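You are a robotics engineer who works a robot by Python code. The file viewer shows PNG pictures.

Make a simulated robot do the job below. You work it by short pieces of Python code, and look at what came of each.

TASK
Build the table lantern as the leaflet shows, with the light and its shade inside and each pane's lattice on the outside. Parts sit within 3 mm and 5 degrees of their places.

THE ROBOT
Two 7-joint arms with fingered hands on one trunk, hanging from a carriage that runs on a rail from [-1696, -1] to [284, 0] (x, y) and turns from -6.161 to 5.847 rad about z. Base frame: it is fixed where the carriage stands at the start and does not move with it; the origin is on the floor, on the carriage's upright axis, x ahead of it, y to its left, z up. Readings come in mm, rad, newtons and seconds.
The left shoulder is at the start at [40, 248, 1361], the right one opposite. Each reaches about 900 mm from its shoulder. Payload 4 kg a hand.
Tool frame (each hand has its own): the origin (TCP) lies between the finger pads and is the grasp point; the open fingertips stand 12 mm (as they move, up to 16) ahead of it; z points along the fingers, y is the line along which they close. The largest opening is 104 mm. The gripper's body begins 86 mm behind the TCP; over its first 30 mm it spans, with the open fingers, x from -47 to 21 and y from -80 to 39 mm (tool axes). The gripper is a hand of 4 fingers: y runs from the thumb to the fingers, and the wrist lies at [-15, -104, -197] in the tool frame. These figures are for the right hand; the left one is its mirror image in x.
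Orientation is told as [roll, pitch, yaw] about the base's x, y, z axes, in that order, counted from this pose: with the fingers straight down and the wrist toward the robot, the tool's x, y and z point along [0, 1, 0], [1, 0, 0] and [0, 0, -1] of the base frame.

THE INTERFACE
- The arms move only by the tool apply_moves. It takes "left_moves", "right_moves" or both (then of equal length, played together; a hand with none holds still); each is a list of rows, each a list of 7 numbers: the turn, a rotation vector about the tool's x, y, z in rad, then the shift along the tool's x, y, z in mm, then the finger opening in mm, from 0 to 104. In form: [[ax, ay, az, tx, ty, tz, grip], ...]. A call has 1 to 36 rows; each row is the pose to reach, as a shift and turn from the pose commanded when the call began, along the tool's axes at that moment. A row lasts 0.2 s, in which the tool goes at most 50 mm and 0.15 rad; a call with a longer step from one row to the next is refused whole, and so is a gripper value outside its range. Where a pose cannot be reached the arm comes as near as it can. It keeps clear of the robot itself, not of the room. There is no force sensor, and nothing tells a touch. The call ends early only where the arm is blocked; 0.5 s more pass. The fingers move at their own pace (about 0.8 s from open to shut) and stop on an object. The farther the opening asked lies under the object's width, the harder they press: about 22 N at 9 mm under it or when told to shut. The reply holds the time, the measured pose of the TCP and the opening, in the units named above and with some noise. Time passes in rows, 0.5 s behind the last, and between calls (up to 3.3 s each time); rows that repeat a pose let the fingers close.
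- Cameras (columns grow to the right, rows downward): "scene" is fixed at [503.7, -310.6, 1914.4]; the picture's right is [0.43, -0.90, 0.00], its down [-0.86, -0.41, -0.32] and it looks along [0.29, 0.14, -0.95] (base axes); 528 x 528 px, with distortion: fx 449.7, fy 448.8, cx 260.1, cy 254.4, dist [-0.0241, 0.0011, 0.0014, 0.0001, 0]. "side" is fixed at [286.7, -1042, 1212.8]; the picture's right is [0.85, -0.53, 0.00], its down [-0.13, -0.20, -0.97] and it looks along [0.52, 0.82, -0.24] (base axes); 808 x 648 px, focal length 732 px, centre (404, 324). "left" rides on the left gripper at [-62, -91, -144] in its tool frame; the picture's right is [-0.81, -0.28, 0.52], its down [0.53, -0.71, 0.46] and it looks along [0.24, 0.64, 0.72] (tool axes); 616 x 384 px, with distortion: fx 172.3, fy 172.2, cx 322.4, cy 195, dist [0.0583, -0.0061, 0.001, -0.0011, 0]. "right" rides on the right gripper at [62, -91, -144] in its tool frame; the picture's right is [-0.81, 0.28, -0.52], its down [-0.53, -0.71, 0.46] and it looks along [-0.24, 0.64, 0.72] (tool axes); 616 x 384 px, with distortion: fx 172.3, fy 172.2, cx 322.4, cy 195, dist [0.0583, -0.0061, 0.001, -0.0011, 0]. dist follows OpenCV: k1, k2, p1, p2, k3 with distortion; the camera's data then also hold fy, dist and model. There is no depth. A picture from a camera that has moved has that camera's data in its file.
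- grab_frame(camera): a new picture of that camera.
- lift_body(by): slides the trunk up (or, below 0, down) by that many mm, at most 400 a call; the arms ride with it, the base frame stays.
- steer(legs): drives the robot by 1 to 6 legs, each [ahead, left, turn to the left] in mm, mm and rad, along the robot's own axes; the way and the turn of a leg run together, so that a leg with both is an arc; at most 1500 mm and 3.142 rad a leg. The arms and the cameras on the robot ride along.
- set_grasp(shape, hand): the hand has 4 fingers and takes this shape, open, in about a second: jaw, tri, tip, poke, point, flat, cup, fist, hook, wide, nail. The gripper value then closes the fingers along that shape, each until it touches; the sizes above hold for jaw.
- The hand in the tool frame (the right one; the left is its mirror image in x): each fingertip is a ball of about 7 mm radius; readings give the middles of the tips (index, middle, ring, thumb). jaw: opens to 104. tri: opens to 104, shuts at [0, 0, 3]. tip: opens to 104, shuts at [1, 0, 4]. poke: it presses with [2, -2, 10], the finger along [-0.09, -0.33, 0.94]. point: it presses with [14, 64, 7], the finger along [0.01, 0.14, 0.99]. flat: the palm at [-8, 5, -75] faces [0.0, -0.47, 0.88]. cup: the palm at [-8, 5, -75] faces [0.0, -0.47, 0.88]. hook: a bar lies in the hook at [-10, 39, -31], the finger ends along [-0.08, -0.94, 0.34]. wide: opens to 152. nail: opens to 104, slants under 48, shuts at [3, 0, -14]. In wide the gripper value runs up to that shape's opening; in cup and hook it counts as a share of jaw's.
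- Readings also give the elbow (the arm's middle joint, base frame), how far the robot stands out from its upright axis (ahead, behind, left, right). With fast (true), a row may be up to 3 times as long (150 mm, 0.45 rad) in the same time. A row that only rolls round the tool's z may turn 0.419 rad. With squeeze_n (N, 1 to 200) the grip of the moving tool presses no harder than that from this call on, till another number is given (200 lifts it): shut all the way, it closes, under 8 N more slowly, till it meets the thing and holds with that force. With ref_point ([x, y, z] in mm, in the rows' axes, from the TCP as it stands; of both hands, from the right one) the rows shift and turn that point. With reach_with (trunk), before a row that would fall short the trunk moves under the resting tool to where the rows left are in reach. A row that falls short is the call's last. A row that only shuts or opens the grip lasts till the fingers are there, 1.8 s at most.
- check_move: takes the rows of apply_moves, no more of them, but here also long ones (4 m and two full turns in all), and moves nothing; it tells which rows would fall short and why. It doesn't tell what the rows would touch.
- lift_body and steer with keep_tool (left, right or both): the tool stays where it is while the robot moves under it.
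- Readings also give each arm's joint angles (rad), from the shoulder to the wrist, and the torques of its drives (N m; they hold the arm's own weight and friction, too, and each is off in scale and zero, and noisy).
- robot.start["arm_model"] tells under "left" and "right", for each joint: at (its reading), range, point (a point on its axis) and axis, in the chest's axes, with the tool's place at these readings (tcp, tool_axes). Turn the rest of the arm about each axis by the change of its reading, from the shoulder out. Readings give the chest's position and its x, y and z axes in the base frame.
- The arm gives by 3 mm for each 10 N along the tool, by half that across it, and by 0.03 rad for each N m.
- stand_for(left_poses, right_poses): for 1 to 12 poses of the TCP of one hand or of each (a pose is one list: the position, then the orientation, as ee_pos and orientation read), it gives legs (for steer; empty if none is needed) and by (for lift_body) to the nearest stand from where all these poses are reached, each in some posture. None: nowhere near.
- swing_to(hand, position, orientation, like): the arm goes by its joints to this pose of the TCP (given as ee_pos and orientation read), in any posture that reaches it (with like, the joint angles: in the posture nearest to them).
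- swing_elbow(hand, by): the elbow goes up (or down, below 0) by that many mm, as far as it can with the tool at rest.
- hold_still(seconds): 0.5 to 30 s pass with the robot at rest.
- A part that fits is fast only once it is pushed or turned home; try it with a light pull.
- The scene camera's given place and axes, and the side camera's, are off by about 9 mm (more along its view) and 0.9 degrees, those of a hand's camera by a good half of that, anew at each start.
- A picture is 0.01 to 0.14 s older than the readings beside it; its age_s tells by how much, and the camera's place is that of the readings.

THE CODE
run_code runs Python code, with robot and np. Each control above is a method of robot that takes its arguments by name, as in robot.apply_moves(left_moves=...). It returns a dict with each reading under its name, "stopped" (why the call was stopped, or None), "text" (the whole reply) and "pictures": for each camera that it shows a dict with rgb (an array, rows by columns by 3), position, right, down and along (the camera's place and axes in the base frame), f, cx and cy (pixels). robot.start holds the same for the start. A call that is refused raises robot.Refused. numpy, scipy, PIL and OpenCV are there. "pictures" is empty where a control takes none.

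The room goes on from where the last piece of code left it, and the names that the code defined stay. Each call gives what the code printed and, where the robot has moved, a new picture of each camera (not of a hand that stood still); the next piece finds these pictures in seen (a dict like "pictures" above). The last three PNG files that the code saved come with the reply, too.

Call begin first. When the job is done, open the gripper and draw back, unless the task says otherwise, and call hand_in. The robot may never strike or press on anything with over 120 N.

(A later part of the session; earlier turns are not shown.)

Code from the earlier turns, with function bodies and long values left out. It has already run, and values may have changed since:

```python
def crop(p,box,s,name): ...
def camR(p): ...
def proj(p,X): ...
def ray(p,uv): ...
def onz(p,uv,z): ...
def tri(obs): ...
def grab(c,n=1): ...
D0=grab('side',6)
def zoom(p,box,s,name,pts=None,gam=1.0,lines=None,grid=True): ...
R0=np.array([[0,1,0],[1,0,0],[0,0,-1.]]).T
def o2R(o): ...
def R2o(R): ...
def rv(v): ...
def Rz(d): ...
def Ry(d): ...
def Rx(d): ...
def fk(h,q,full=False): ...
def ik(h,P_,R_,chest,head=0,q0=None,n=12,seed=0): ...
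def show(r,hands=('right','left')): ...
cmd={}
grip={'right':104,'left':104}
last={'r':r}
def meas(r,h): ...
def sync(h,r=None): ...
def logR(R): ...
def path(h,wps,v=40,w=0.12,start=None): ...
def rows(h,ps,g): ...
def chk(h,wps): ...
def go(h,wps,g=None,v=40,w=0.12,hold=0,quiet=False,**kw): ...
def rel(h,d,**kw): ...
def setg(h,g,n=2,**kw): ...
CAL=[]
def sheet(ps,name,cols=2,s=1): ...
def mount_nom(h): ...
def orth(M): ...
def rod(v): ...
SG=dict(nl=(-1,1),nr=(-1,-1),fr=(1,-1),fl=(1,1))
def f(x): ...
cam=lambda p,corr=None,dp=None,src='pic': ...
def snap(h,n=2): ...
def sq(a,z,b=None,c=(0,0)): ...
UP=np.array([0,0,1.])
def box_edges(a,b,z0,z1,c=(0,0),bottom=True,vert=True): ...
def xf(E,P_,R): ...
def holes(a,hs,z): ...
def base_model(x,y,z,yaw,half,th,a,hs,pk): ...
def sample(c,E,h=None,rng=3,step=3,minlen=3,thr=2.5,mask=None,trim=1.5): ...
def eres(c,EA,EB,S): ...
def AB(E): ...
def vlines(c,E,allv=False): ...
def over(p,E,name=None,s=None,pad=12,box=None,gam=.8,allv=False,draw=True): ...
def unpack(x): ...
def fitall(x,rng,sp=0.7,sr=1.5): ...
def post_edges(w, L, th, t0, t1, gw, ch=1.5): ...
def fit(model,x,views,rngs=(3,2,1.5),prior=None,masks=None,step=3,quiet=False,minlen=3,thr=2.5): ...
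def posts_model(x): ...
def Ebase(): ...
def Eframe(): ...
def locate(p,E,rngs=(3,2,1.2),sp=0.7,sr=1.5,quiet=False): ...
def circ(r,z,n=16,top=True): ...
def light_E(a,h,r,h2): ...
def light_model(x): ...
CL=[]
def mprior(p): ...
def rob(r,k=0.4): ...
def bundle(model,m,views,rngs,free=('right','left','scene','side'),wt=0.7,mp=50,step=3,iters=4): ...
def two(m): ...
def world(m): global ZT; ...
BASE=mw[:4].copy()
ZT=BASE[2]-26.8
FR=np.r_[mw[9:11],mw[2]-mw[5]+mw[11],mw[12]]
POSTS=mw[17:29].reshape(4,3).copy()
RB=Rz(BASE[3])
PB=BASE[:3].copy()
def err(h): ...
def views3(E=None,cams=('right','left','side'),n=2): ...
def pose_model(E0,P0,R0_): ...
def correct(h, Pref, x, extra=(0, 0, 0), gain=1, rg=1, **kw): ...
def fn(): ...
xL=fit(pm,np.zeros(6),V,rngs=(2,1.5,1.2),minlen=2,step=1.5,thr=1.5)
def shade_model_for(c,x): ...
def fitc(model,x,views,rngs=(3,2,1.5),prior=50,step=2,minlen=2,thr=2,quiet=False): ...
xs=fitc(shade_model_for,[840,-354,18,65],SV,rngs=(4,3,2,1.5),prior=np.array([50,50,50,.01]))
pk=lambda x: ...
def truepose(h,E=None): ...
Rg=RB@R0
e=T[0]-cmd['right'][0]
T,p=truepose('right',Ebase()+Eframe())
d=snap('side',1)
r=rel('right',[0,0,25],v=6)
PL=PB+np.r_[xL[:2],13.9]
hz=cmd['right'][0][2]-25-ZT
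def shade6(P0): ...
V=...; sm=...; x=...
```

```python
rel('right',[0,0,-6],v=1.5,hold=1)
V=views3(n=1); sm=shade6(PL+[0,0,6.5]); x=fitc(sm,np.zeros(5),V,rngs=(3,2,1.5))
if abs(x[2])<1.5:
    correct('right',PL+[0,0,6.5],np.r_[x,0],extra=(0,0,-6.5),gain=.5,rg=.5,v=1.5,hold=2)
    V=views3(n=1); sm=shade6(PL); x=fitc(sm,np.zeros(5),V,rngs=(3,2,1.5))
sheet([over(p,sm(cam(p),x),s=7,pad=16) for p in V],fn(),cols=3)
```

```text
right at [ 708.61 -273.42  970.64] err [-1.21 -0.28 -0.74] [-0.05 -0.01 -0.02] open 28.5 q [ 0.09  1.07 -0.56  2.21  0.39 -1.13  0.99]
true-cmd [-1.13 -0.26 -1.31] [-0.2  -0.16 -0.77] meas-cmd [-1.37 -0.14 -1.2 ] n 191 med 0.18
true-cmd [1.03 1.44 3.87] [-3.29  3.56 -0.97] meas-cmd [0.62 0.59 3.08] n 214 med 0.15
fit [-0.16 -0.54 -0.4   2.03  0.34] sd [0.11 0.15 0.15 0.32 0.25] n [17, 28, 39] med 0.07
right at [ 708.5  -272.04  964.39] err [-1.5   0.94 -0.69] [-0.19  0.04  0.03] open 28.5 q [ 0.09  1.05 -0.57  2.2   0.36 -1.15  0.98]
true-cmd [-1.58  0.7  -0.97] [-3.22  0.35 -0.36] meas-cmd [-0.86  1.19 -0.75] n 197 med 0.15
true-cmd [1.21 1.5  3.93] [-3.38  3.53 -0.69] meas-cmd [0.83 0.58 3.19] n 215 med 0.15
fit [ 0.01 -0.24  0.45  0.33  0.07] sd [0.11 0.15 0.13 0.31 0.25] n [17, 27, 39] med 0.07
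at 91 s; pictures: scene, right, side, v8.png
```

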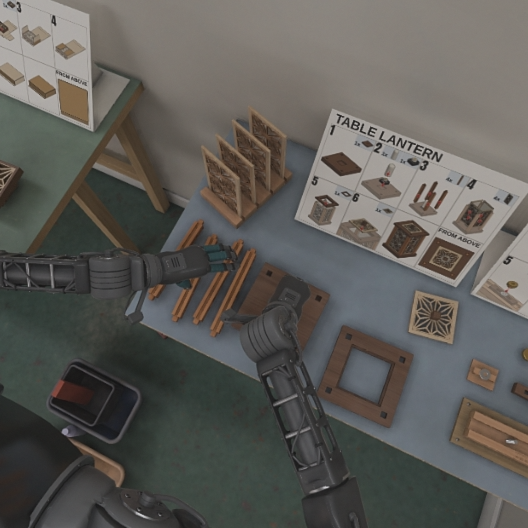

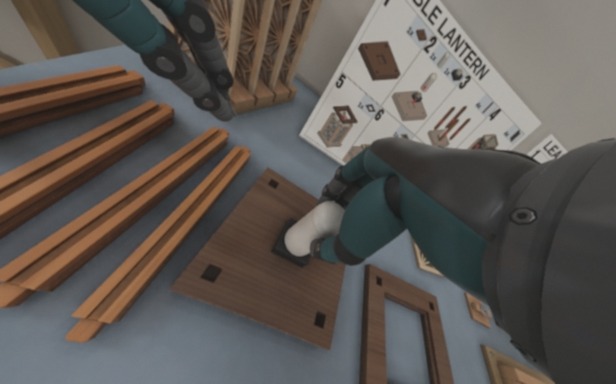

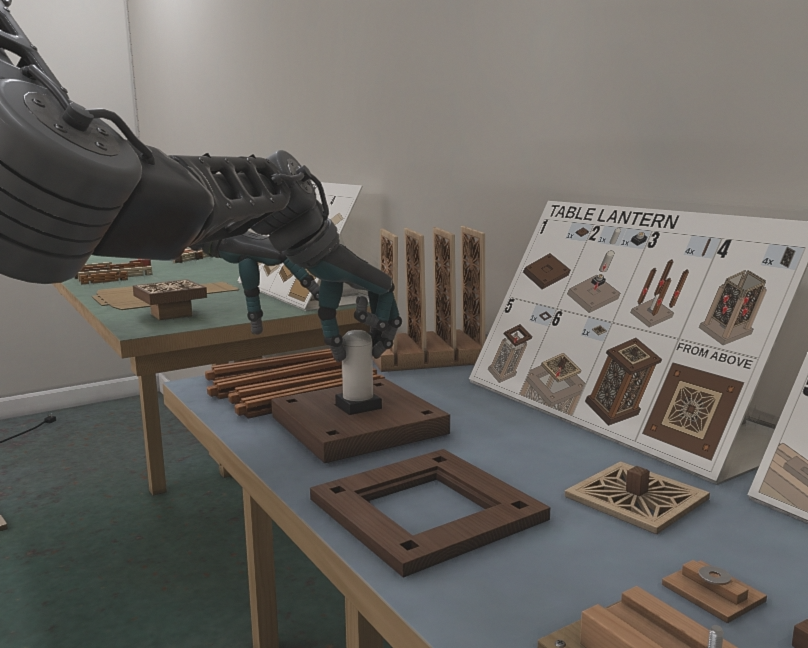

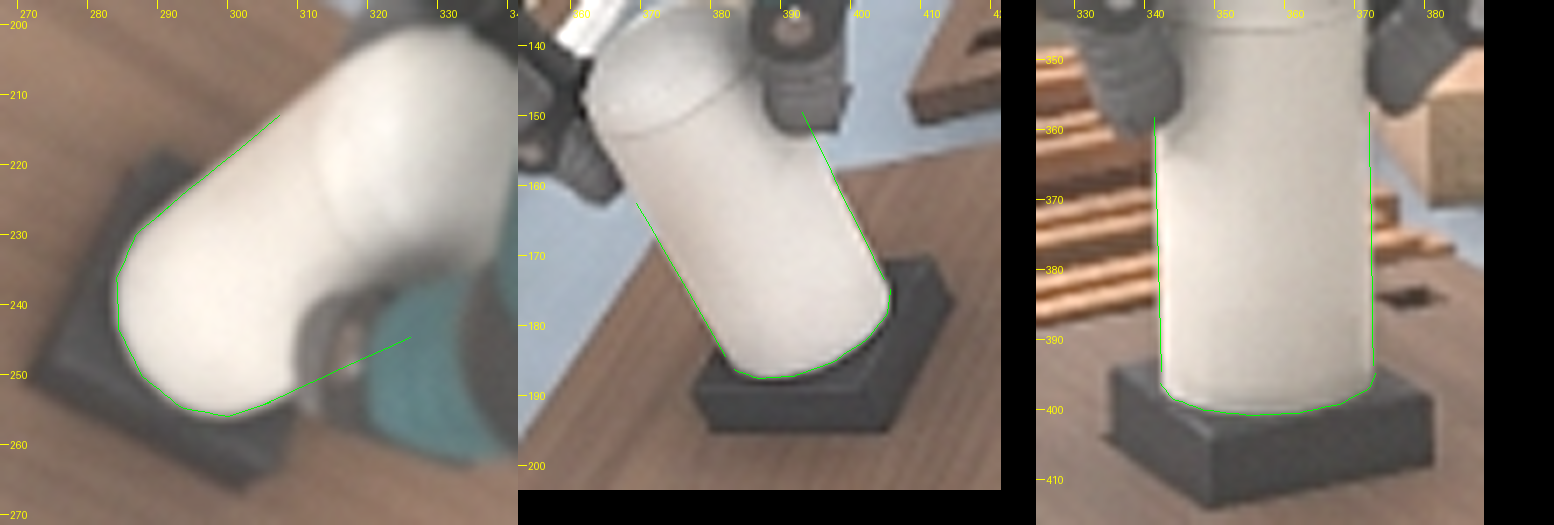

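```python
rel('right',[0,0,-1.2],v=1,hold=1)
setg('right',62,n=3)
rel('right',[0,0,60],v=12)
go('left',[((640,60,1060),Rz(-40)@Ry(-15)@R0)])
go('right',[((720,-400,1060),Rz(20)@R0)],hold=1)
V=views3(n=1,cams=('right','side')); x=fitc(shade6(PL),np.zeros(5),V,rngs=(3,2,1.5))
HOLE={k:PB+RB@np.array([s[0]*64,s[1]*64,0]) for k,s in SG.items()}; print(HOLE)
PSI=dict(fr=0,fl=90,nl=180,nr=-90)
def Rpost(k): return Rz(BASE[3]+PSI[k])@Ry(90)    # post local x points down, local +z (groove) faces back along the hand
def Rgrasp(al,yaw): return Ry(-al)@Rz(yaw)@R0     # hand in the post's local frame
print(Rpost('nl'),Rgrasp(45,90))
CH=np.array([260.5,0,1361.])
for h,al,yaw,gx in(('right',45,90,-83),('left',45,-90,-83),('right',10,-90,-40)):
    G=Rgrasp(al,yaw); print(h,al,yaw)
    for i in(0,1,2,3):
        Rp_=Rz(POSTS[i,2]); P_=np.r_[POSTS[i,:2],ZT+11]+Rp_@[gx,0,5]
        o=ik(h,P_,Rp_@G,CH,n=5); print('  pick',i,[(round(a[0],2),a[1],a[2]) for a in o[:1]])
    for k in SG:
        P_=HOLE[k]+[0,0,103]+Rpost(k)@[gx,0,5]
        o=ik(h,P_,Rpost(k)@G,CH,n=6); print('  put',k,[(round(a[0],2),a[1],a[2]) for a in o[:1]])
```

```text
right at [ 708.5  -272.04  963.19] err [-1.4   0.84  0.41] [-0.13  0.09 -0.08] open 28.5 q [ 0.09  1.05 -0.57  2.2   0.36 -1.15  0.98]
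right at [ 708.5  -272.04  963.19] err [-1.5  -0.46 -1.39] [-0.13  0.09 -0.08] open 63.8 q [ 0.09  1.05 -0.58  2.2   0.36 -1.14  0.98]
right at [ 708.5  -272.04 1023.19] err [-1.2  -0.86 -1.29] [-0.13  0.09 -0.08] open 63.8 q [ 0.15  1.1  -0.5   2.29  0.49 -1.25  0.97]
left at [ 640.   60. 1060.] err [-2.6 -1.1 -1.3] [-0.28 -0.16 -0.25] open 103.9 q [ 0.41  0.93 -0.96  2.48  0.35 -1.    0.66]
right at [ 720. -400. 1060.] err [-2.8 -1.2  0. ] [-0.22 -0.08  0.05] open 63.8 q [ 0.01  1.76 -0.41  2.08  1.37 -0.49  0.25]
true-cmd [-2.   -0.8   0.17] [-3.55 -1.89  1.89] meas-cmd [-2.47 -0.85 -0.01] n 196 med 0.19
fit [-0.02 -0.58  1.1   1.84 -1.14] sd [0.16 0.24 0.27 0.79 0.52] n [16, 39] med 0.06
{'nl': array([ 645.04, -202.75,  888.23]), 'nr': array([ 639.45, -330.63,  888.23]), 'fr': array([ 767.32, -336.22,  888.23]), 'fl': array([ 772.91, -208.34,  888.23])}
[[-0.   -0.04 -1.  ]
 [ 0.   -1.    0.04]
 [-1.    0.    0.  ]] [[-0.71  0.    0.71]
 [ 0.    1.    0.  ]
 [-0.71  0.   -0.71]]
right 45 90
  pick 0 [(np.float64(0.53), array([-0.14,  0.4 , -0.85,  1.98, -0.09, -0.63, -0.74]), array([ 276.45, -353.52, 1053.51]))]
  pick 1 [(np.float64(0.42), array([-0.2 ,  0.68, -0.77,  2.1 ,  0.22, -0.49, -0.93]), array([ 268.67, -434.55, 1095.49]))]
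  pick 2 [(np.float64(0.41), array([-0.27,  0.73, -0.66,  2.11,  0.27, -0.45, -0.93]), array([ 256.5 , -451.72, 1110.24]))]
  pick 3 [(np.float64(0.39), array([-0.27,  0.95, -0.67,  2.12,  0.41, -0.3 , -0.93]), array([ 269.93, -500.94, 1157.44]))]
  put nl [(np.float64(0.09), array([-0.41, -0.08, -0.56,  2.43, -1.2 , -1.59,  1.97]), array([ 195.61, -206.49, 1055.3 ]))]
  put nr [(np.float64(0.31), array([ 0.23,  1.94, -0.98,  2.2 ,  0.57,  0.28,  1.75]), array([ 295.42, -559.94, 1456.17]))]
  put fr [(np.float64(0.05), array([ 1.37,  0.58, -1.75,  0.55, -0.7 ,  1.96,  1.88]), array([ 581.26, -401.82, 1299.32]))]
  put fl []
left 45 -90
  pick 0 [(np.float64(0.49), array([-0.11,  0.56, -0.82,  2.02,  0.25, -0.55, -0.99]), array([ 290.54,  401.54, 1073.58]))]
  pick 1 [(np.float64(0.56), array([-0.11,  0.35, -0.95,  1.95, -0.2 , -0.67, -0.65]), array([ 283.11,  336.23, 1047.7 ]))]
  pick 2 [(np.float64(0.67), array([ 0.02,  0.27, -1.03,  1.84, -0.12, -0.68, -0.69]), array([ 322.38,  308.03, 1041.39]))]
  pick 3 [(np.float64(0.56), array([ 0.09,  0.16, -1.15,  1.73, -0.31, -0.74, -0.47]), array([ 341.63,  270.93, 1038.53]))]
  put nl []
  put nr []
  put fr []
  put fl [(np.float64(0.58), array([ 0.83,  0.17, -1.21,  1.65,  0.36, -0.92,  1.62]), array([ 548.23,  276.2 , 1151.13]))]
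right 10 -90
  pick 0 [(np.float64(0.02), array([ 0.14, -0.38, -0.64,  1.29, -0.82, -1.96,  2.25]), array([ 366.9 , -109.86, 1073.55]))]
  pick 1 [(np.float64(0.12), array([-0.07, -0.28, -0.58,  1.61, -0.94, -1.84,  1.99]), array([ 303.82, -142.68, 1052.73]))]
  pick 2 [(np.float64(0.15), array([-0.07, -0.25, -0.47,  1.66, -0.92, -1.83,  1.95]), array([ 307.3 , -154.88, 1048.87]))]
  pick 3 [(np.float64(0.22), array([-0.15, -0.18, -0.41,  1.79, -0.9 , -1.76,  1.84]), array([ 282.49, -177.1 , 1043.5 ]))]
  put nl [(np.float64(0.17), array([ 0.25,  1.41, -1.34,  2.35, -1.49, -0.69,  0.8 ]), array([ 328.06, -563.37, 1282.46]))]
  put nr [(np.float64(0.1), array([ 1.02,  1.14, -1.6 ,  1.22, -0.46,  1.91, -0.58]), array([ 440.23, -529.51, 1273.84]))]
  put fr []
  put fl [(np.float64(0.32), array([ 0.19, -0.08, -0.59,  1.54, -1.4 , -1.58, -0.07]), array([ 386.13, -204.41, 1049.65]))]
at 97 s; pictures: scene, right, left, side
```

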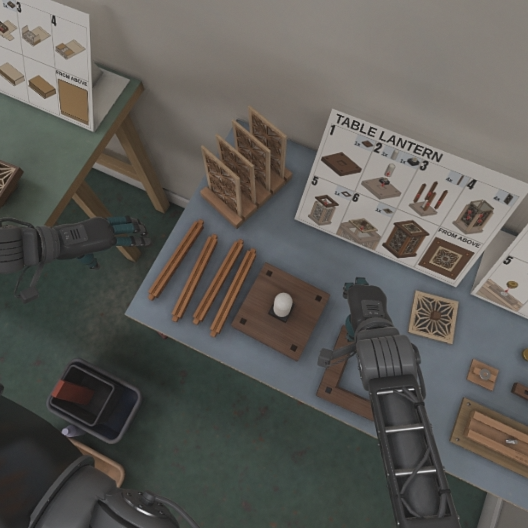

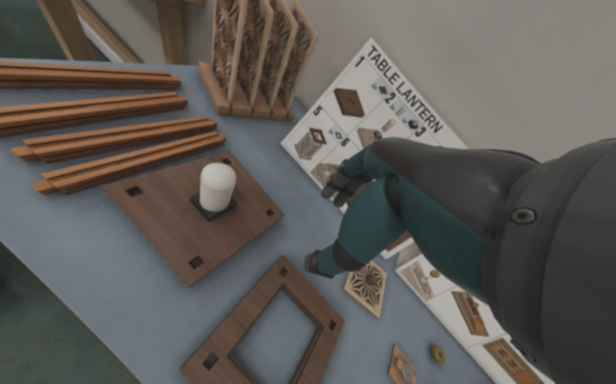

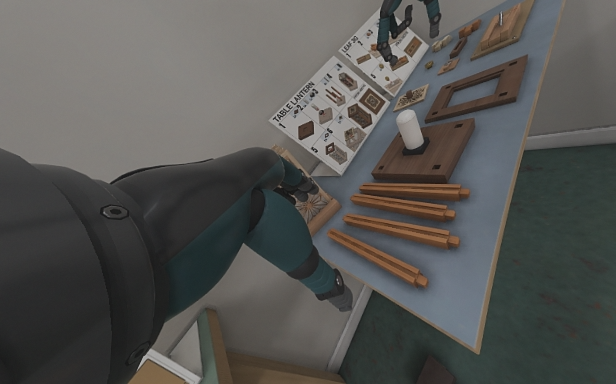

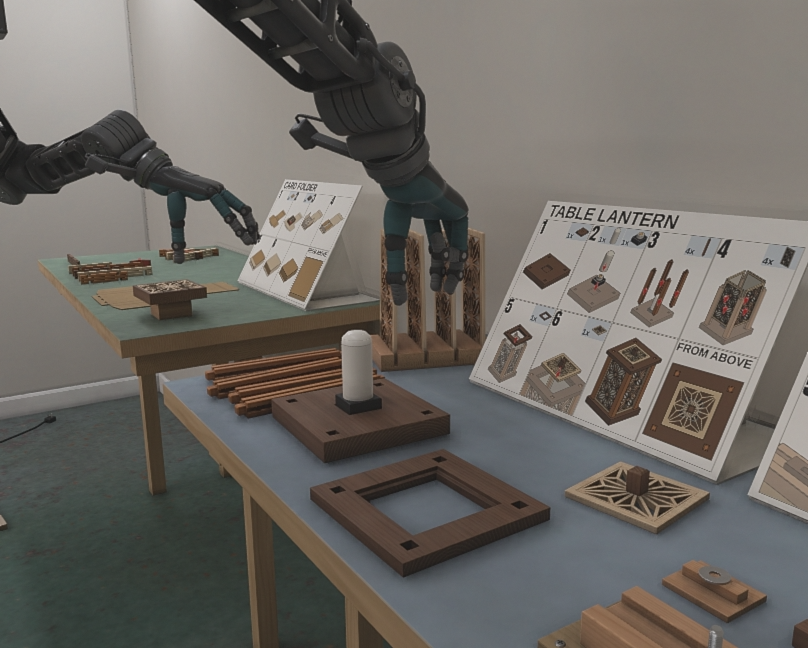

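```python
def Rpost(k): return Rz(BASE[3]+PSI[k]+180)@Ry(90)
for k in SG: print(k,'grooves face',Rpost(k)@[0,0,1],Rpost(k)@[0,-1,0],'to centre',(PB-HOLE[k])[:2])
import warnings; warnings.filterwarnings('ignore')
for h,al,yaw,gx,ks in(('right',45,90,-83,('fr','fl','nl','nr')),('left',45,-90,-83,('nr','fr')),('right',10,-90,-40,('nr',))):
    G=Rgrasp(al,yaw); print(h,al,yaw)
    for k in ks:
        P_=HOLE[k]+[0,0,103]+Rpost(k)@[gx,0,5]
        for x0,z0,hd in((260,1361,0),(260,1500,0),(260,1361,-25),(260,1500,-25),(160,1450,0),(260,1450,20)):
            o=ik(h,P_,Rpost(k)@G,np.array([x0,0,z0]),head=hd,n=5); print('  put',k,x0,z0,hd,[(round(a[0],2),a[1],a[2]) for a in o[:1]])
```

```text
nl grooves face [ 1.   -0.04  0.  ] [-0.04 -1.    0.  ] to centre [ 61.14 -66.73]
nr grooves face [0.04 1.   0.  ] [ 1.   -0.04  0.  ] to centre [66.73 61.14]
fr grooves face [-1.    0.04  0.  ] [0.04 1.   0.  ] to centre [-61.14  66.73]
fl grooves face [-0.04 -1.    0.  ] [-1.    0.04  0.  ] to centre [-66.73 -61.14]
right 45 90
  put fr 260 1361 0 [(np.float64(0.29), array([-0.06,  0.09, -0.11,  2.23, -0.69, -1.53,  1.83]), array([ 310.13, -275.53, 1036.41]))]
  put fr 260 1500 0 [(np.float64(0.5), array([-0.19,  0.1 , -0.12,  1.93, -0.77, -1.22,  2.13]), array([ 268.87, -276.33, 1176.82]))]
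  put fr 260 1361 -25 [(np.float64(0.42), array([ 0.29,  0.02, -0.56,  1.86, -0.61, -1.49,  1.89]), array([ 301.01, -282.  , 1056.76]))]
  put fr 260 1500 -25 [(np.float64(0.43), array([ 0.17,  0.03, -0.57,  1.58, -0.72, -1.2 ,  2.13]), array([ 267.4 , -269.17, 1184.3 ]))]
  put fr 160 1450 0 [(np.float64(0.52), array([ 0.14,  0.12, -0.16,  1.73, -0.68, -1.32,  2.05]), array([ 275.65, -282.85, 1134.91]))]
  put fr 260 1450 20 [(np.float64(0.24), array([-0.56,  0.47,  0.11,  2.27, -0.5 , -1.52,  2.43]), array([ 313.4 , -404.5 , 1190.67]))]
  put fl 260 1361 0 [(np.float64(0.48), array([ 0.01,  0.62, -0.01,  2.03,  1.07, -1.05,  0.58]), array([ 334.36, -435.77, 1096.66]))]
  put fl 260 1500 0 [(np.float64(0.76), array([-0.07,  0.41, -0.02,  1.75,  1.07, -0.9 ,  0.2 ]), array([ 309.46, -377.34, 1200.9 ]))]
  put fl 260 1361 -25 [(np.float64(0.89), array([ 0.81,  0.56, -0.98,  1.63,  1.31, -0.79,  0.59]), array([ 328.64, -471.38, 1174.72]))]
  put fl 260 1500 -25 [(np.float64(0.66), array([ 0.45,  0.26, -0.62,  1.34,  1.17, -0.86,  0.12]), array([ 309.85, -370.77, 1225.13]))]
  put fl 160 1450 0 [(np.float64(1.01), array([ 0.5 ,  0.83, -0.72,  1.51,  1.41, -0.57,  0.45]), array([ 332.93, -474.68, 1256.92]))]
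  put fl 260 1450 20 [(np.float64(0.44), array([-0.45,  0.26,  0.55,  2.07,  1.11, -1.04,  0.21]), array([ 311.77, -349.66, 1159.67]))]
  put nl 260 1361 0 [(np.float64(0.56), array([ 1.37,  0.94, -1.72,  1.56, -0.71,  1.44,  2.31]), array([ 511.61, -491.69, 1314.27]))]
  put nl 260 1500 0 [(np.float64(0.6), array([ 1.07,  0.77, -1.64,  1.27, -0.84,  1.4 ,  2.11]), array([ 521.68, -453.04, 1376.97]))]
  put nl 260 1361 -25 []
  put nl 260 1500 -25 [(np.float64(0.0), array([ 1.1 , -0.3 ,  1.75,  0.04,  1.87,  1.88,  1.7 ]), array([ 475.07, -299.45, 1350.42]))]
  put nl 160 1450 0 [(np.float64(0.36), array([ 1.22,  0.51, -1.67,  0.79, -0.74,  1.65,  2.03]), array([ 478.82, -379.81, 1344.34]))]
  put nl 260 1450 20 [(np.float64(0.75), array([ 0.83,  1.38, -1.41,  1.71, -0.76,  1.26,  2.14]), array([ 555.14, -489.96, 1392.29]))]
  put nr 260 1361 0 [(np.float64(0.09), array([ 1.76,  0.63, -2.25,  1.74, -1.21,  1.92,  1.32]), array([ 575.45, -419.1 , 1394.96]))]
  put nr 260 1500 0 [(np.float64(0.17), array([ 1.37,  0.55, -2.14,  1.47, -1.44,  1.83,  1.27]), array([ 581.56, -394.96, 1426.4 ]))]
  put nr 260 1361 -25 [(np.float64(0.0), array([ 1.66, -0.  , -2.18,  1.25,  1.88, -2.01, -2.12]), array([ 496.42, -355.74, 1373.74]))]
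  put nr 260 1500 -25 [(np.float64(0.03), array([ 1.26, -0.07, -2.07,  0.89,  1.51, -1.98, -2.22]), array([ 486.31, -323.39, 1387.99]))]
  put nr 160 1450 0 [(np.float64(0.04), array([ 1.43,  0.4 , -2.09,  1.11,  1.71, -1.97, -2.12]), array([ 503.88, -349.62, 1390.1 ]))]
  put nr 260 1450 20 []
left 45 -90
  put nr 260 1361 0 [(np.float64(0.24), array([ 0.64, -0.16, -1.31,  1.63, -0.  , -1.14,  1.75]), array([ 494.18,  166.52, 1112.4 ]))]
  put nr 260 1500 0 [(np.float64(0.01), array([ 0.24, -0.23, -1.11,  1.34,  2.85,  0.75, -1.62]), array([ 387.64,  146.23, 1203.19]))]
  put nr 260 1361 -25 [(np.float64(0.55), array([ 0.47,  0.14, -1.05,  1.94, -0.18, -1.32,  1.82]), array([ 555.1 ,  158.56, 1078.07]))]
  put nr 260 1500 -25 [(np.float64(0.52), array([ 0.25,  0.12, -1.  ,  1.66, -0.39, -0.95,  1.87]), array([ 492.96,  178.02, 1188.77]))]
  put nr 160 1450 0 [(np.float64(0.21), array([ 0.73, -0.19, -1.31,  1.19,  0.09, -0.75,  1.74]), array([ 415.21,  157.62, 1222.72]))]
  put nr 260 1450 20 [(np.float64(0.0), array([ 0.47, -0.4 , -1.46,  1.24, -0.  , -0.78,  1.55]), array([ 389.63,  147.1 , 1195.26]))]
  put fr 260 1361 0 []
  put fr 260 1500 0 []
  put fr 260 1361 -25 []
  put fr 260 1500 -25 []
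  put fr 160 1450 0 []
  put fr 260 1450 20 []
right 10 -90
  put nr 260 1361 0 [(np.float64(0.41), array([-0.33,  0.11, -0.41,  2.1 , -1.43, -1.41, -0.11]), array([ 223.38, -273.34, 1045.24]))]
  put nr 260 1500 0 [(np.float64(0.54), array([-0.27,  0.14, -0.44,  1.67, -1.46, -1.4 ,  0.29]), array([ 240.5 , -279.23, 1181.09]))]
  put nr 260 1361 -25 [(np.float64(0.48), array([ 0.03,  0.08, -0.8 ,  1.82, -1.31, -1.38, -0.14]), array([ 217.77, -257.48, 1036.56]))]
  put nr 260 1500 -25 [(np.float64(0.51), array([ 0.12,  0.11, -0.93,  1.39, -1.3 , -1.4 ,  0.28]), array([ 237.65, -274.68, 1179.09]))]
  put nr 160 1450 0 [(np.float64(0.55), array([ 0.03,  0.19, -0.51,  1.59, -1.26, -1.46,  0.14]), array([ 235.12, -293.53, 1129.19]))]
  put nr 260 1450 20 [(np.float64(0.49), array([-0.59,  0.09, -0.13,  2.02, -1.45, -1.45,  0.25]), array([ 244.45, -296.24, 1164.92]))]
at 97 s; pictures: none, as the robot has not moved
```

```python
def caps(a,b,r1,r2=None,n=4):
    a=np.array(a,float);b=np.array(b,float); r2=r1 if r2 is None else r2
    return [np.r_[a+(b-a)*t,r1+(r2-r1)*t] for t in np.linspace(0,1,n)]
def hand_spheres(h,g,shape='tri'):
    t=g/2+7; S=[]
    for fx in((8.5,-8.5) if shape=='tri' else (6,-11,-28)):
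        S+=caps((fx,t,4),(fx,t+9,-12),7,8,3)+caps((fx,t+9,-12),(fx,max(t+12,40),-33),8,9,3)+caps((fx,max(t+12,40),-33),(fx-2,28,-75),9,11,4)
    if shape=='tri': S+=caps((-27,28,-75),(-27,30,-32),10,8)+caps((-27,30,-32),(-26,5,-36),8)+caps((-26,5,-36),(-25,-6,-60),7)
    S+=caps((0,-t,3),(0,-t-5,-15),7.5,9,3)+caps((0,-t-5,-15),(2,-t-10,-48),9,10,3)+caps((2,-t-10,-48),(2,-45,-95),11,19)
    for px in(4,-13,-30): S+=caps((px,22,-78),(px,-50,-125),17,19,6)
    S+=caps((-15,-58,-135),(-15,-104,-197),38,48,4)+caps((62,-91,-144),(20,-95,-185),20,10,4)
    S=np.array(S)
    if h=='left': S[:,0]*=-1
    return S
OBS={}
def ob(name,c,half,yaw=0,R=None): OBS[name]=(np.array(c,float),Rz(yaw) if R is None else R,np.array(half,float))
ob('table',(850,-700,ZT-20),(300,780,20)); ob('base',PB-[0,0,13.5],(85,85,13.5),BASE[3]); ob('shade',PB+[0,0,50],(21,21,50),BASE[3])
ob('frame',FR[:3]-[0,0,6.5],(85,85,6.5),FR[3]); ob('rack',(965,-52,968),(78,58,108),-18.7); ob('rackfoot',(965,-52,875),(95,62,14),-18.7); ob('wall',(1120,-300,1200),(20,900,600)); ob('lid',(845,-598,878),(52,52,18),12)
ob('leaflet',(1012,-410,994),(3,212,150),R=Ry(28))
for i in range(4): ob(f'post{i}',np.r_[POSTS[i,:2],ZT+11],(115,11,11),POSTS[i,2])
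def sdf(S,skip=()):
    out={}
    for k,(c,R,hf) in OBS.items():
        if k in skip: continue
        q=np.abs((S[:,:3]-c)@R)-hf; out[k]=np.min(np.linalg.norm(np.maximum(q,0),axis=1)+np.minimum(q.max(1),0)-S[:,3])
    return out
def place(S,P_,R): return np.c_[S[:,:3]@R.T+P_,S[:,3]]
def clear(h,wps,g=None,held=None,shape='tri',skip=(),start=None,lim=40):
    H=hand_spheres(h,g if g is not None else max(grip[h],20),shape); best={}; o='left' if h=='right' else 'right'; So=place(hand_spheres(o,grip[o]),*cmd[o])
    for i,(P_,R) in enumerate(path(h,wps,v=10,w=.05,start=start)):
        for nm,S in(('hand',H),('held',held)):
            if S is None: continue
            W=place(S,P_,R); D=sdf(W,skip); D['other']=np.min(np.linalg.norm(W[:,None,:3]-So[None,:,:3],axis=2)-W[:,None,3]-So[None,:,3])
            for k,v in D.items():
                if v<best.get((nm,k),(lim,))[0]: best[(nm,k)]=(round(float(v),1),np.round(P_).tolist())
    print('clear:',sorted(best.items(),key=lambda a:a[1][0])[:7])
def lift(by,**kw):
    r=robot.lift_body(by=by,**kw); last['r']=r; keep=kw.get('keep_tool')
    for h in('left','right'):
        if keep not in(h,'both'): cmd[h]=(cmd[h][0]+[0,0,by],cmd[h][1])
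        print(h,'err after lift',err(h))
    print('chest',r['chest position'],r['stopped']); return r
lift(90)
def pickpose(i,al,yaw,gx,gy=0,gz=4.7):
    Rp_=Rz(POSTS[i,2]); return np.r_[POSTS[i,:2],ZT+11]+Rp_@[gx,gy,gz],Rp_@Rgrasp(al,yaw)
Pg,Rg=pickpose(1,30,90,-75)
wl=[((600,200,1150),Rz(-30)@Ry(-15)@R0)]; clear('left',wl); print(chk('left',wl))
go('left',wl)
w=[((650,-250,1120),Rz(60)@R0),(Pg+[0,0,120],Rg),(Pg+[0,0,35],Rg)]
clear('right',w+[(Pg,Rg)],g=36); print(chk('right',w+[(Pg,Rg)]))
```

```text
left err after lift [-1.4  0.  -1.2]
right err after lift [-1.5 -1.  -0.1]
chest [261.7, -0.9, 1449.0] None
clear: []
left hand would fall short: row 1 (row 1: joint 4 at its end (1 is at the shoulder); short by 122.0 mm and 0.157 rad; the last pose is in reach with the trunk moved by 100.0 mm; with reach_with the robot looks for a place from which the rows are in reach)
left fingertips at the last pose, as now bent (base frame): [[644.0, 165.0, 1161.0], [654.0, 179.0, 1160.0], [662.0, 194.0, 1164.0], [549.0, 227.0, 1131.0]]
!! time_s: 99.9
left_ee_pos: [634.9, 84.5, 1149.8]
left_orientation: [0.001, -0.26, -0.67]
left_opening: 103.9
left_shape: jaw
left_fingertips: [[-5.7, 58.6, 3.1], [11.0, 59.3, 4.0], [28.3, 59.8, -0.2], [0.0, -59.3, 1.6]]
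left_joint angles: [0.389, 1.028, -0.93, 2.513, 0.361, -0.974, 0.705]
left_joint torques: [6.86, 3.85, 4.97, 6.09, -0.6, 0.74, 0.09]
left_elbow: [391.0, 511.8, 1281.5]
left hand out of reach, approached as far as the arm can: row 1 (row 1: joint 4 at its end (1 is at the shoulder); short by 11.0 mm and 0.017 rad)
right_ee_pos: [718.5, -400.6, 1150.1]
right_orientation: [-0.004, 0.0, 0.35]
right_opening: 63.8
right_shape: tri
right_fingertips: [[8.2, 38.3, 3.7], [-9.1, 37.7, 4.0], [-25.2, -7.1, -55.7], [0.2, -39.1, 3.0]]
right_joint angles: [0.002, 1.766, -0.405, 2.086, 1.377, -0.489, 0.251]
right_joint torques: [7.48, 13.21, 8.8, -0.33, -0.15, 0.56, 0.03]
right_elbow: [328.5, -568.9, 1500.1]
left joints allow a turn about the tool's z of: [5.061, 0.0]
trunk travel left (down, up): [-573.0, 190.0]
robot x, y, heading: [258.8, -3.0, 0.003]
stands out: [527.0, 94.0, 589.0, 641.0]
chest position: [261.6, -0.6, 1449.0]
chest axes: [[1.0, 0.0, -0.0001], [0.0, 1.0, 0.0003], [0.0001, -0.0003, 1.0]]
Traceback (most recent call last):
  File "code33", line 49, in <module>
    go('left',wl)
    ~~^^^^^^^^^^^
  File "code6", line 30, in go
    print('!!',r['text']); sync(h,r); raise RuntimeError('move fell short')
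                                      ^^^^^^^^^^^^^^^^^^^^^^^^^^^^^^^^^^^^^
RuntimeError: move fell short
at 100 s; pictures: scene, right, left, side
```

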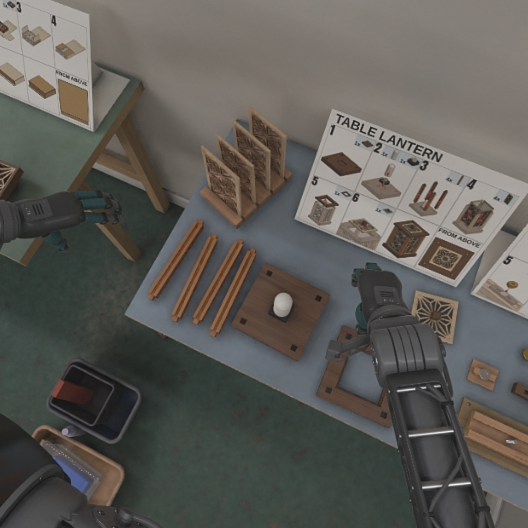

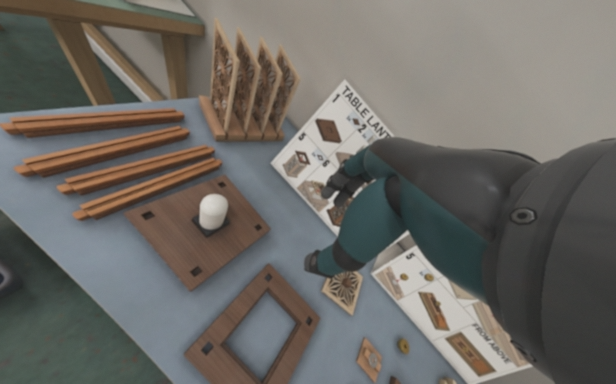

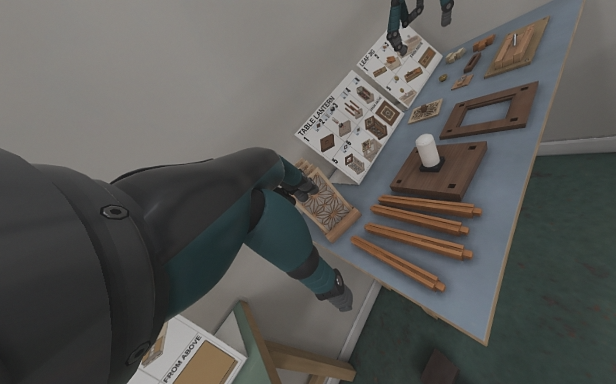

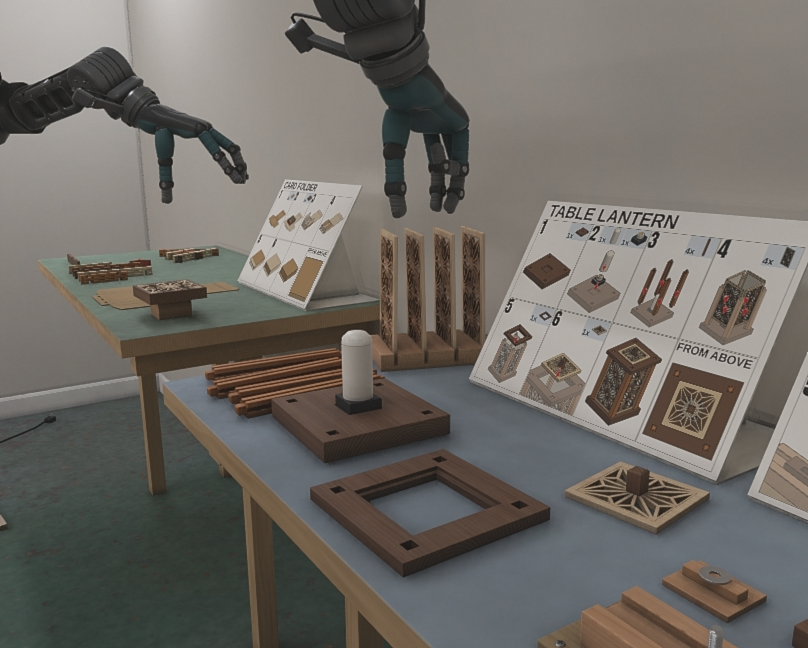

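```python
def mv(h,wps,**kw):
    t=robot.check_move(**{h+'_moves':rows(h,path(h,wps,v=100,w=.3),grip[h])})['text']
    if not t.startswith('every row'): print(t); raise RuntimeError('not in reach')
    return go(h,wps,**kw)
LPARK=((730,220,1130),Rz(-30)@Ry(-10)@R0)
mv('left',[LPARK])
w=[((680,-250,1110),Rz(60)@R0),(Pg+[20,0,130],Rg),(Pg+[0,0,35],Rg)]
clear('right',w+[(Pg,Rg)],g=36)
r=mv('right',w,g=36,hold=2); print(r['right_fingertips'])
def Epost(i): return xf(PE,np.r_[POSTS[i,:2],ZT+10.8],Rz(POSTS[i,2]))
PE=post_edges(10.9,206.2,5.95,12.2,12.2,3.5)
LEFT_POSTS=[0,1,2,3]
def Escene(): return Ebase()[:28]+sum([Epost(i) for i in LEFT_POSTS],[])
p=snap('right',2); T=locate(p,Escene()); over(p,Escene(),fn())
```

```text
left at [ 730.  220. 1130.] err [-4.8 -3.6 -0.9] [-0.44  0.03 -0.04] open 103.9 q [ 0.45  1.26 -0.83  2.25  0.74 -0.73  0.56]
clear: [(('hand', 'post2'), (0.9, [619.0, -55.0, 877.0])), (('hand', 'table'), (1.0, [619.0, -55.0, 877.0])), (('hand', 'post1'), (6.5, [619.0, -55.0, 877.0])), (('hand', 'post0'), (19.8, [619.0, -55.0, 877.0]))]
right at [619.17 -55.22 912.13] err [ 0.23 -0.28  2.77] [ 0.12 -0.13 -0.05] open 36.5 q [ 0.07  0.7  -0.97  1.93  0.52 -0.57 -0.86]
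[[8.5, 24.7, 4.2], [-8.9, 24.8, 3.6], [-25.2, -7.1, -55.7], [-0.5, -26.3, 2.7]]
true-cmd [ 0.35 -0.47  2.11] [ 1.54 -1.08 -0.25] meas-cmd [-0.34 -0.31  2.26] n 549 med 0.15
at 106 s; pictures: scene, right, left, side, v9.png
```

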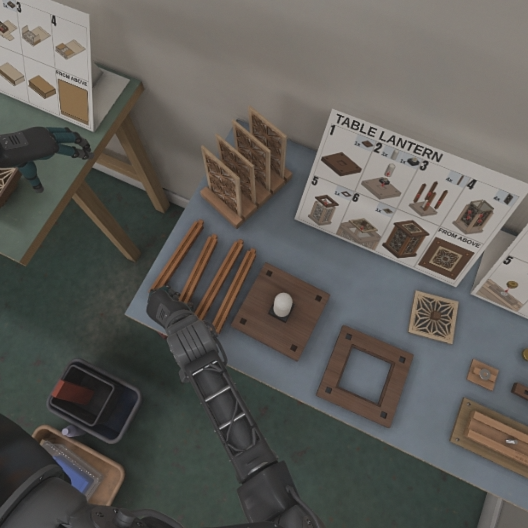

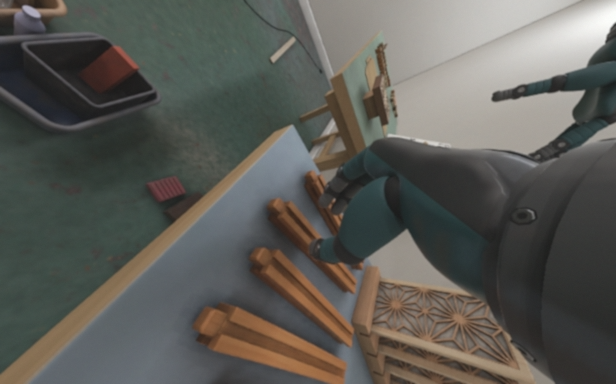

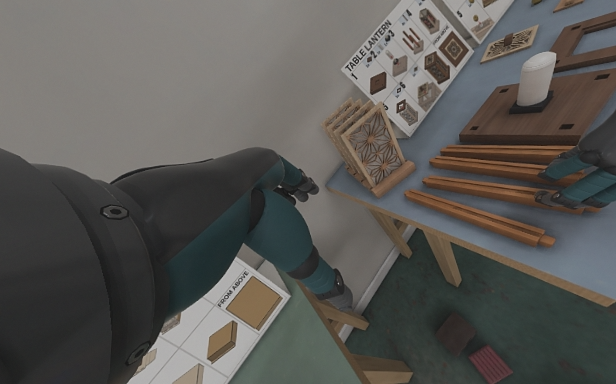

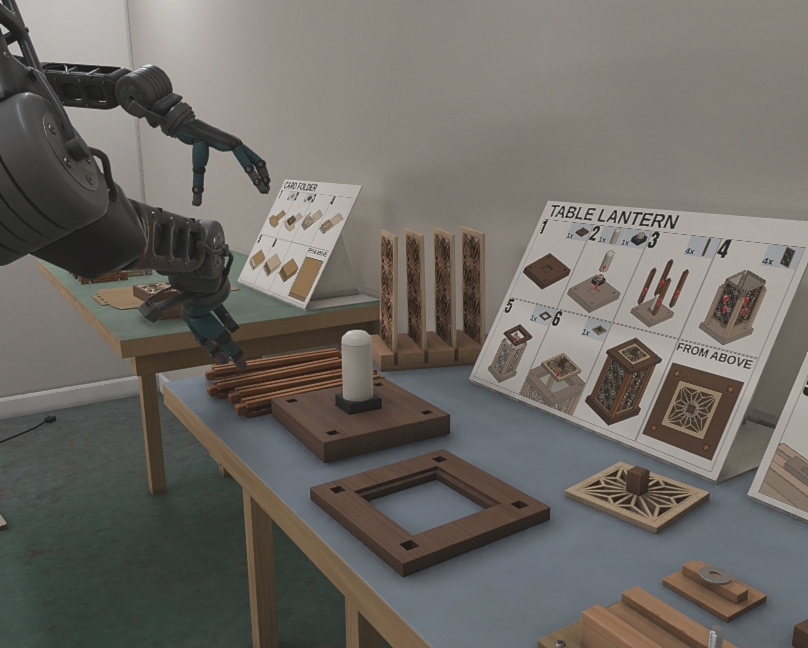

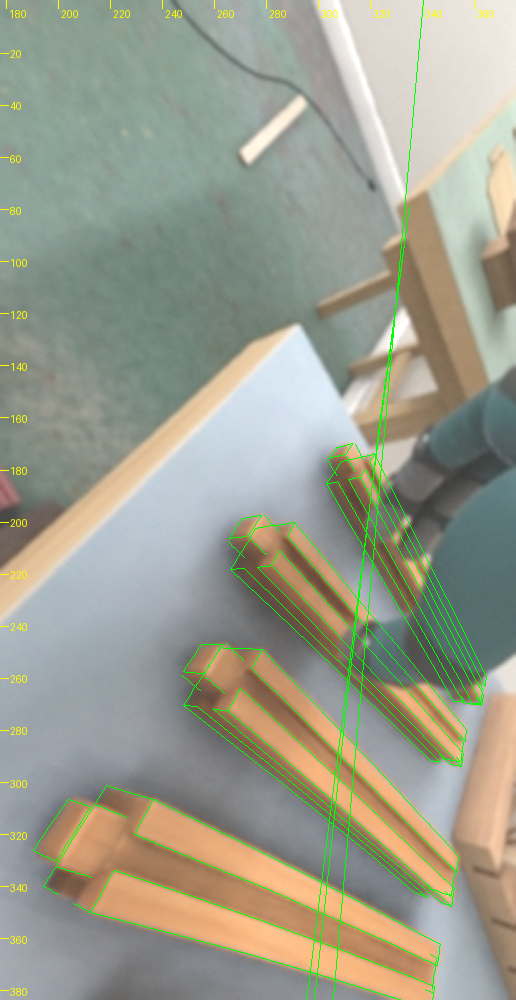

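```python
e=T[0]-cmd['right'][0]
r=go('right',[(Pg+[0,1,10]-e*[1,1,0],Rg)],v=8,hold=1)
T,p=truepose('right',Escene()); e=T[0]-cmd['right'][0]; print(T[0]-Pg)
r=go('right',[(Pg+[0,.7,0]-e,Rg)],v=3,hold=2)
T,p=truepose('right',Escene()); print(T[0]-Pg)
r=setg('right',0,n=4,squeeze_n=22); print(r['right_fingertips'])
r=rel('right',[0,0,40],v=6,hold=1); print(r['right_fingertips'])
d=snap('side',1); zoom(d,(180,290,380,430),6,fn())
```

```text
right at [618.82 -53.75 887.13] err [-1.32 -0.95  0.97] [ 0.01 -0.14 -0.05] open 36.5 q [ 0.08  0.68 -0.99  1.85  0.52 -0.51 -0.89]
[-1.48  0.12 10.93]
right at [620.3  -53.16 876.2 ] err [-1.1   0.36  1.1 ] [ 0.12 -0.13 -0.11] open 36.5 q [ 0.08  0.66 -1.01  1.81  0.53 -0.49 -0.9 ]
[-0.25  1.54  0.3 ]
right at [620.3  -53.16 876.2 ] err [-0.9  -0.04  1.1 ] [ 0.12 -0.13 -0.05] open 15.9 q [ 0.09  0.66 -1.01  1.81  0.53 -0.48 -0.9 ]
[[9.0, 15.5, 4.2], [-9.1, 16.1, 4.1], [-25.0, -7.6, -62.1], [-0.1, -15.2, 2.9]]
right at [620.3  -53.16 916.2 ] err [-2.2  -0.54  1.4 ] [ 0.12 -0.13 -0.05] open 15.8 q [ 0.07  0.69 -0.96  1.93  0.51 -0.58 -0.86]
[[9.0, 15.5, 4.2], [-9.1, 16.1, 4.1], [-25.4, -4.9, -65.8], [-0.1, -15.2, 2.9]]
at 113 s; pictures: scene, right, side, v10.png
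```

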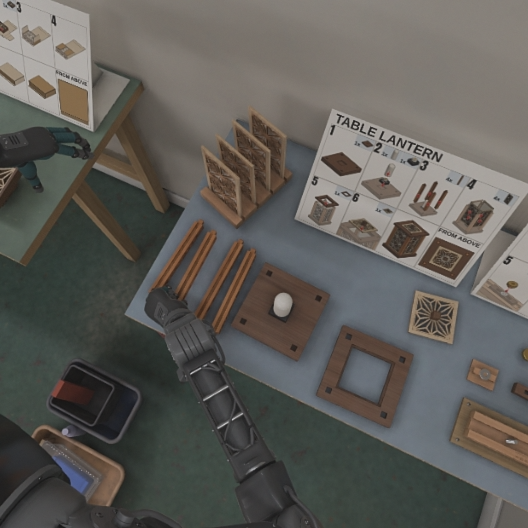

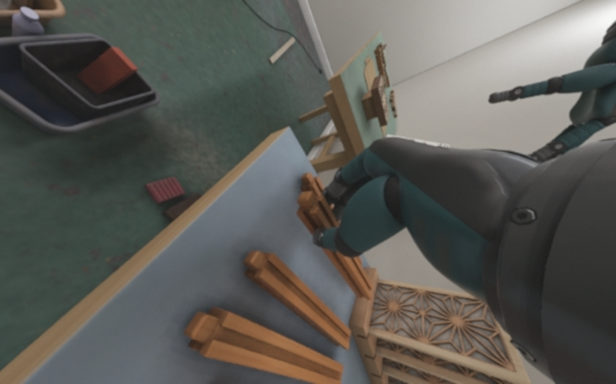

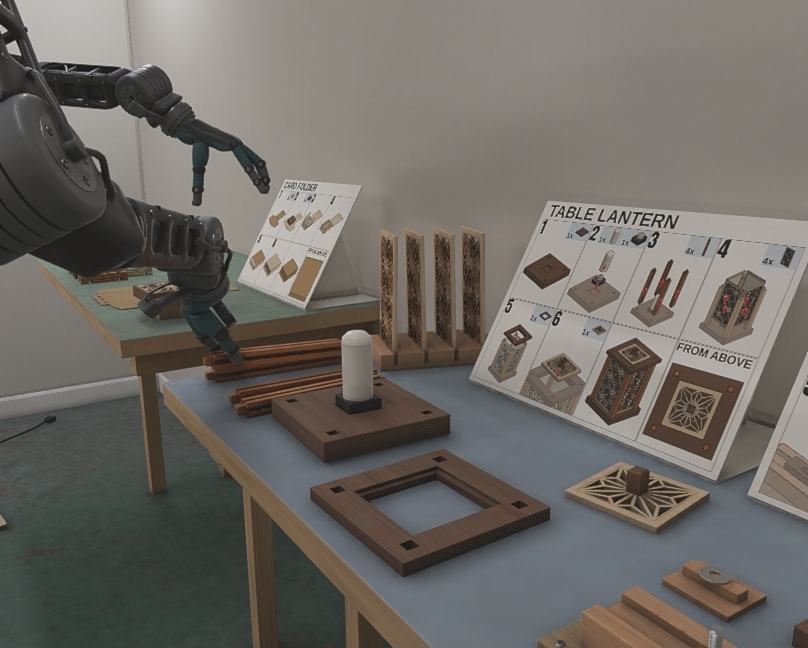

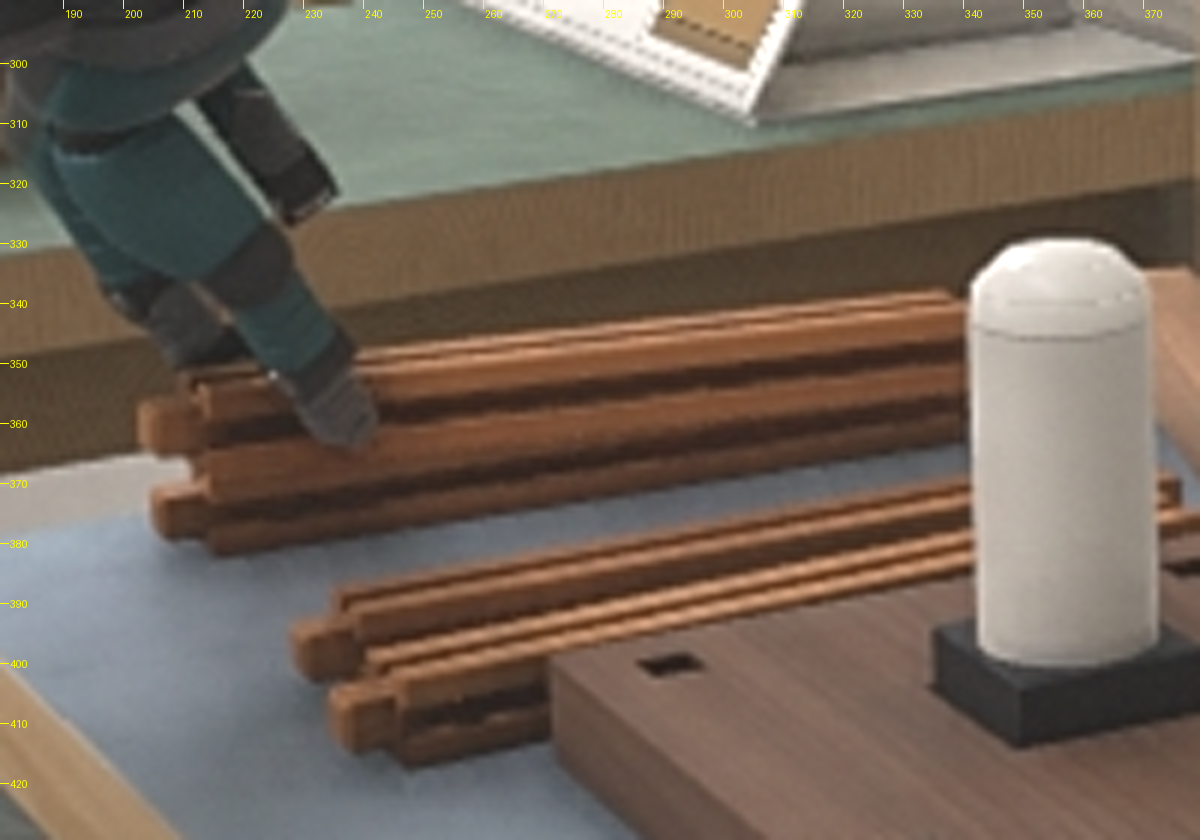

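```python
LEFT_POSTS.remove(1); OBS.pop('post1')
GR={}
def set_grasp_tf(h,Pobj,Robj,Ph,Rh): GR[h]=(Rh.T@(Pobj-Ph),Rh.T@Robj)
def hand_for(h,Pobj,Robj):
    t,G=GR[h]; Rh=Robj@G.T; return Pobj-Rh@t,Rh
def obj_of(h,Ph,Rh): t,G=GR[h]; return Ph+Rh@t,Rh@G
def held_post(h):
    t,G=GR[h]; return place(np.array(caps((-105,0,0),(105,0,0),14,14,16)),t,G)
set_grasp_tf('right',np.r_[POSTS[1,:2],ZT+10.8],Rz(POSTS[1,2]),*T)
def post_target(k,dz): return HOLE[k]+[0,0,103.1+dz],Rpost(k)
Pt,Rt=hand_for('right',*post_target('fl',30))
w=[((640,-80,1060),cmd['right'][1]),((720,-140,1200),Rt),(Pt+[0,0,60],Rt),(Pt,Rt)]
clear('right',w,held=held_post('right'))
r=mv('right',w[:2],v=30,w=.1); r=mv('right',w[2:],v=20,hold=2)
wl=[((740,-20,1020),Rz(-60)@Ry(-20)@R0),((755,-85,950),Rz(-65)@Ry(-25)@R0)]
clear('left',wl,shape='jaw'); print(chk('left',wl))
```

```text
clear: [(('held', 'base'), (14.1, [774.0, -214.0, 1097.0])), (('held', 'rack'), (35.0, [646.0, -84.0, 1070.0])), (('held', 'post2'), (36.7, [622.0, -55.0, 926.0])), (('hand', 'post2'), (37.6, [622.0, -55.0, 926.0]))]
right at [ 720. -140. 1200.] err [-1.  -0.3  0.3] [ 0.07 -0.17 -0.04] open 15.9 q [-0.14  0.75 -0.11  2.24  1.13 -0.74  0.83]
right at [ 774.24 -213.61 1096.5 ] err [-1.74 -0.09  2.  ] [ 0.07 -0.17 -0.04] open 15.9 q [-0.07  0.69 -0.12  1.8   1.54 -0.7   0.26]
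clear: []
every row is in reach
left fingertips at the last pose, as now bent (base frame): [[768.0, -138.0, 970.0], [784.0, -132.0, 969.0], [799.0, -124.0, 973.0], [729.0, -39.0, 921.0]]
at 121 s; pictures: scene, right, side
```

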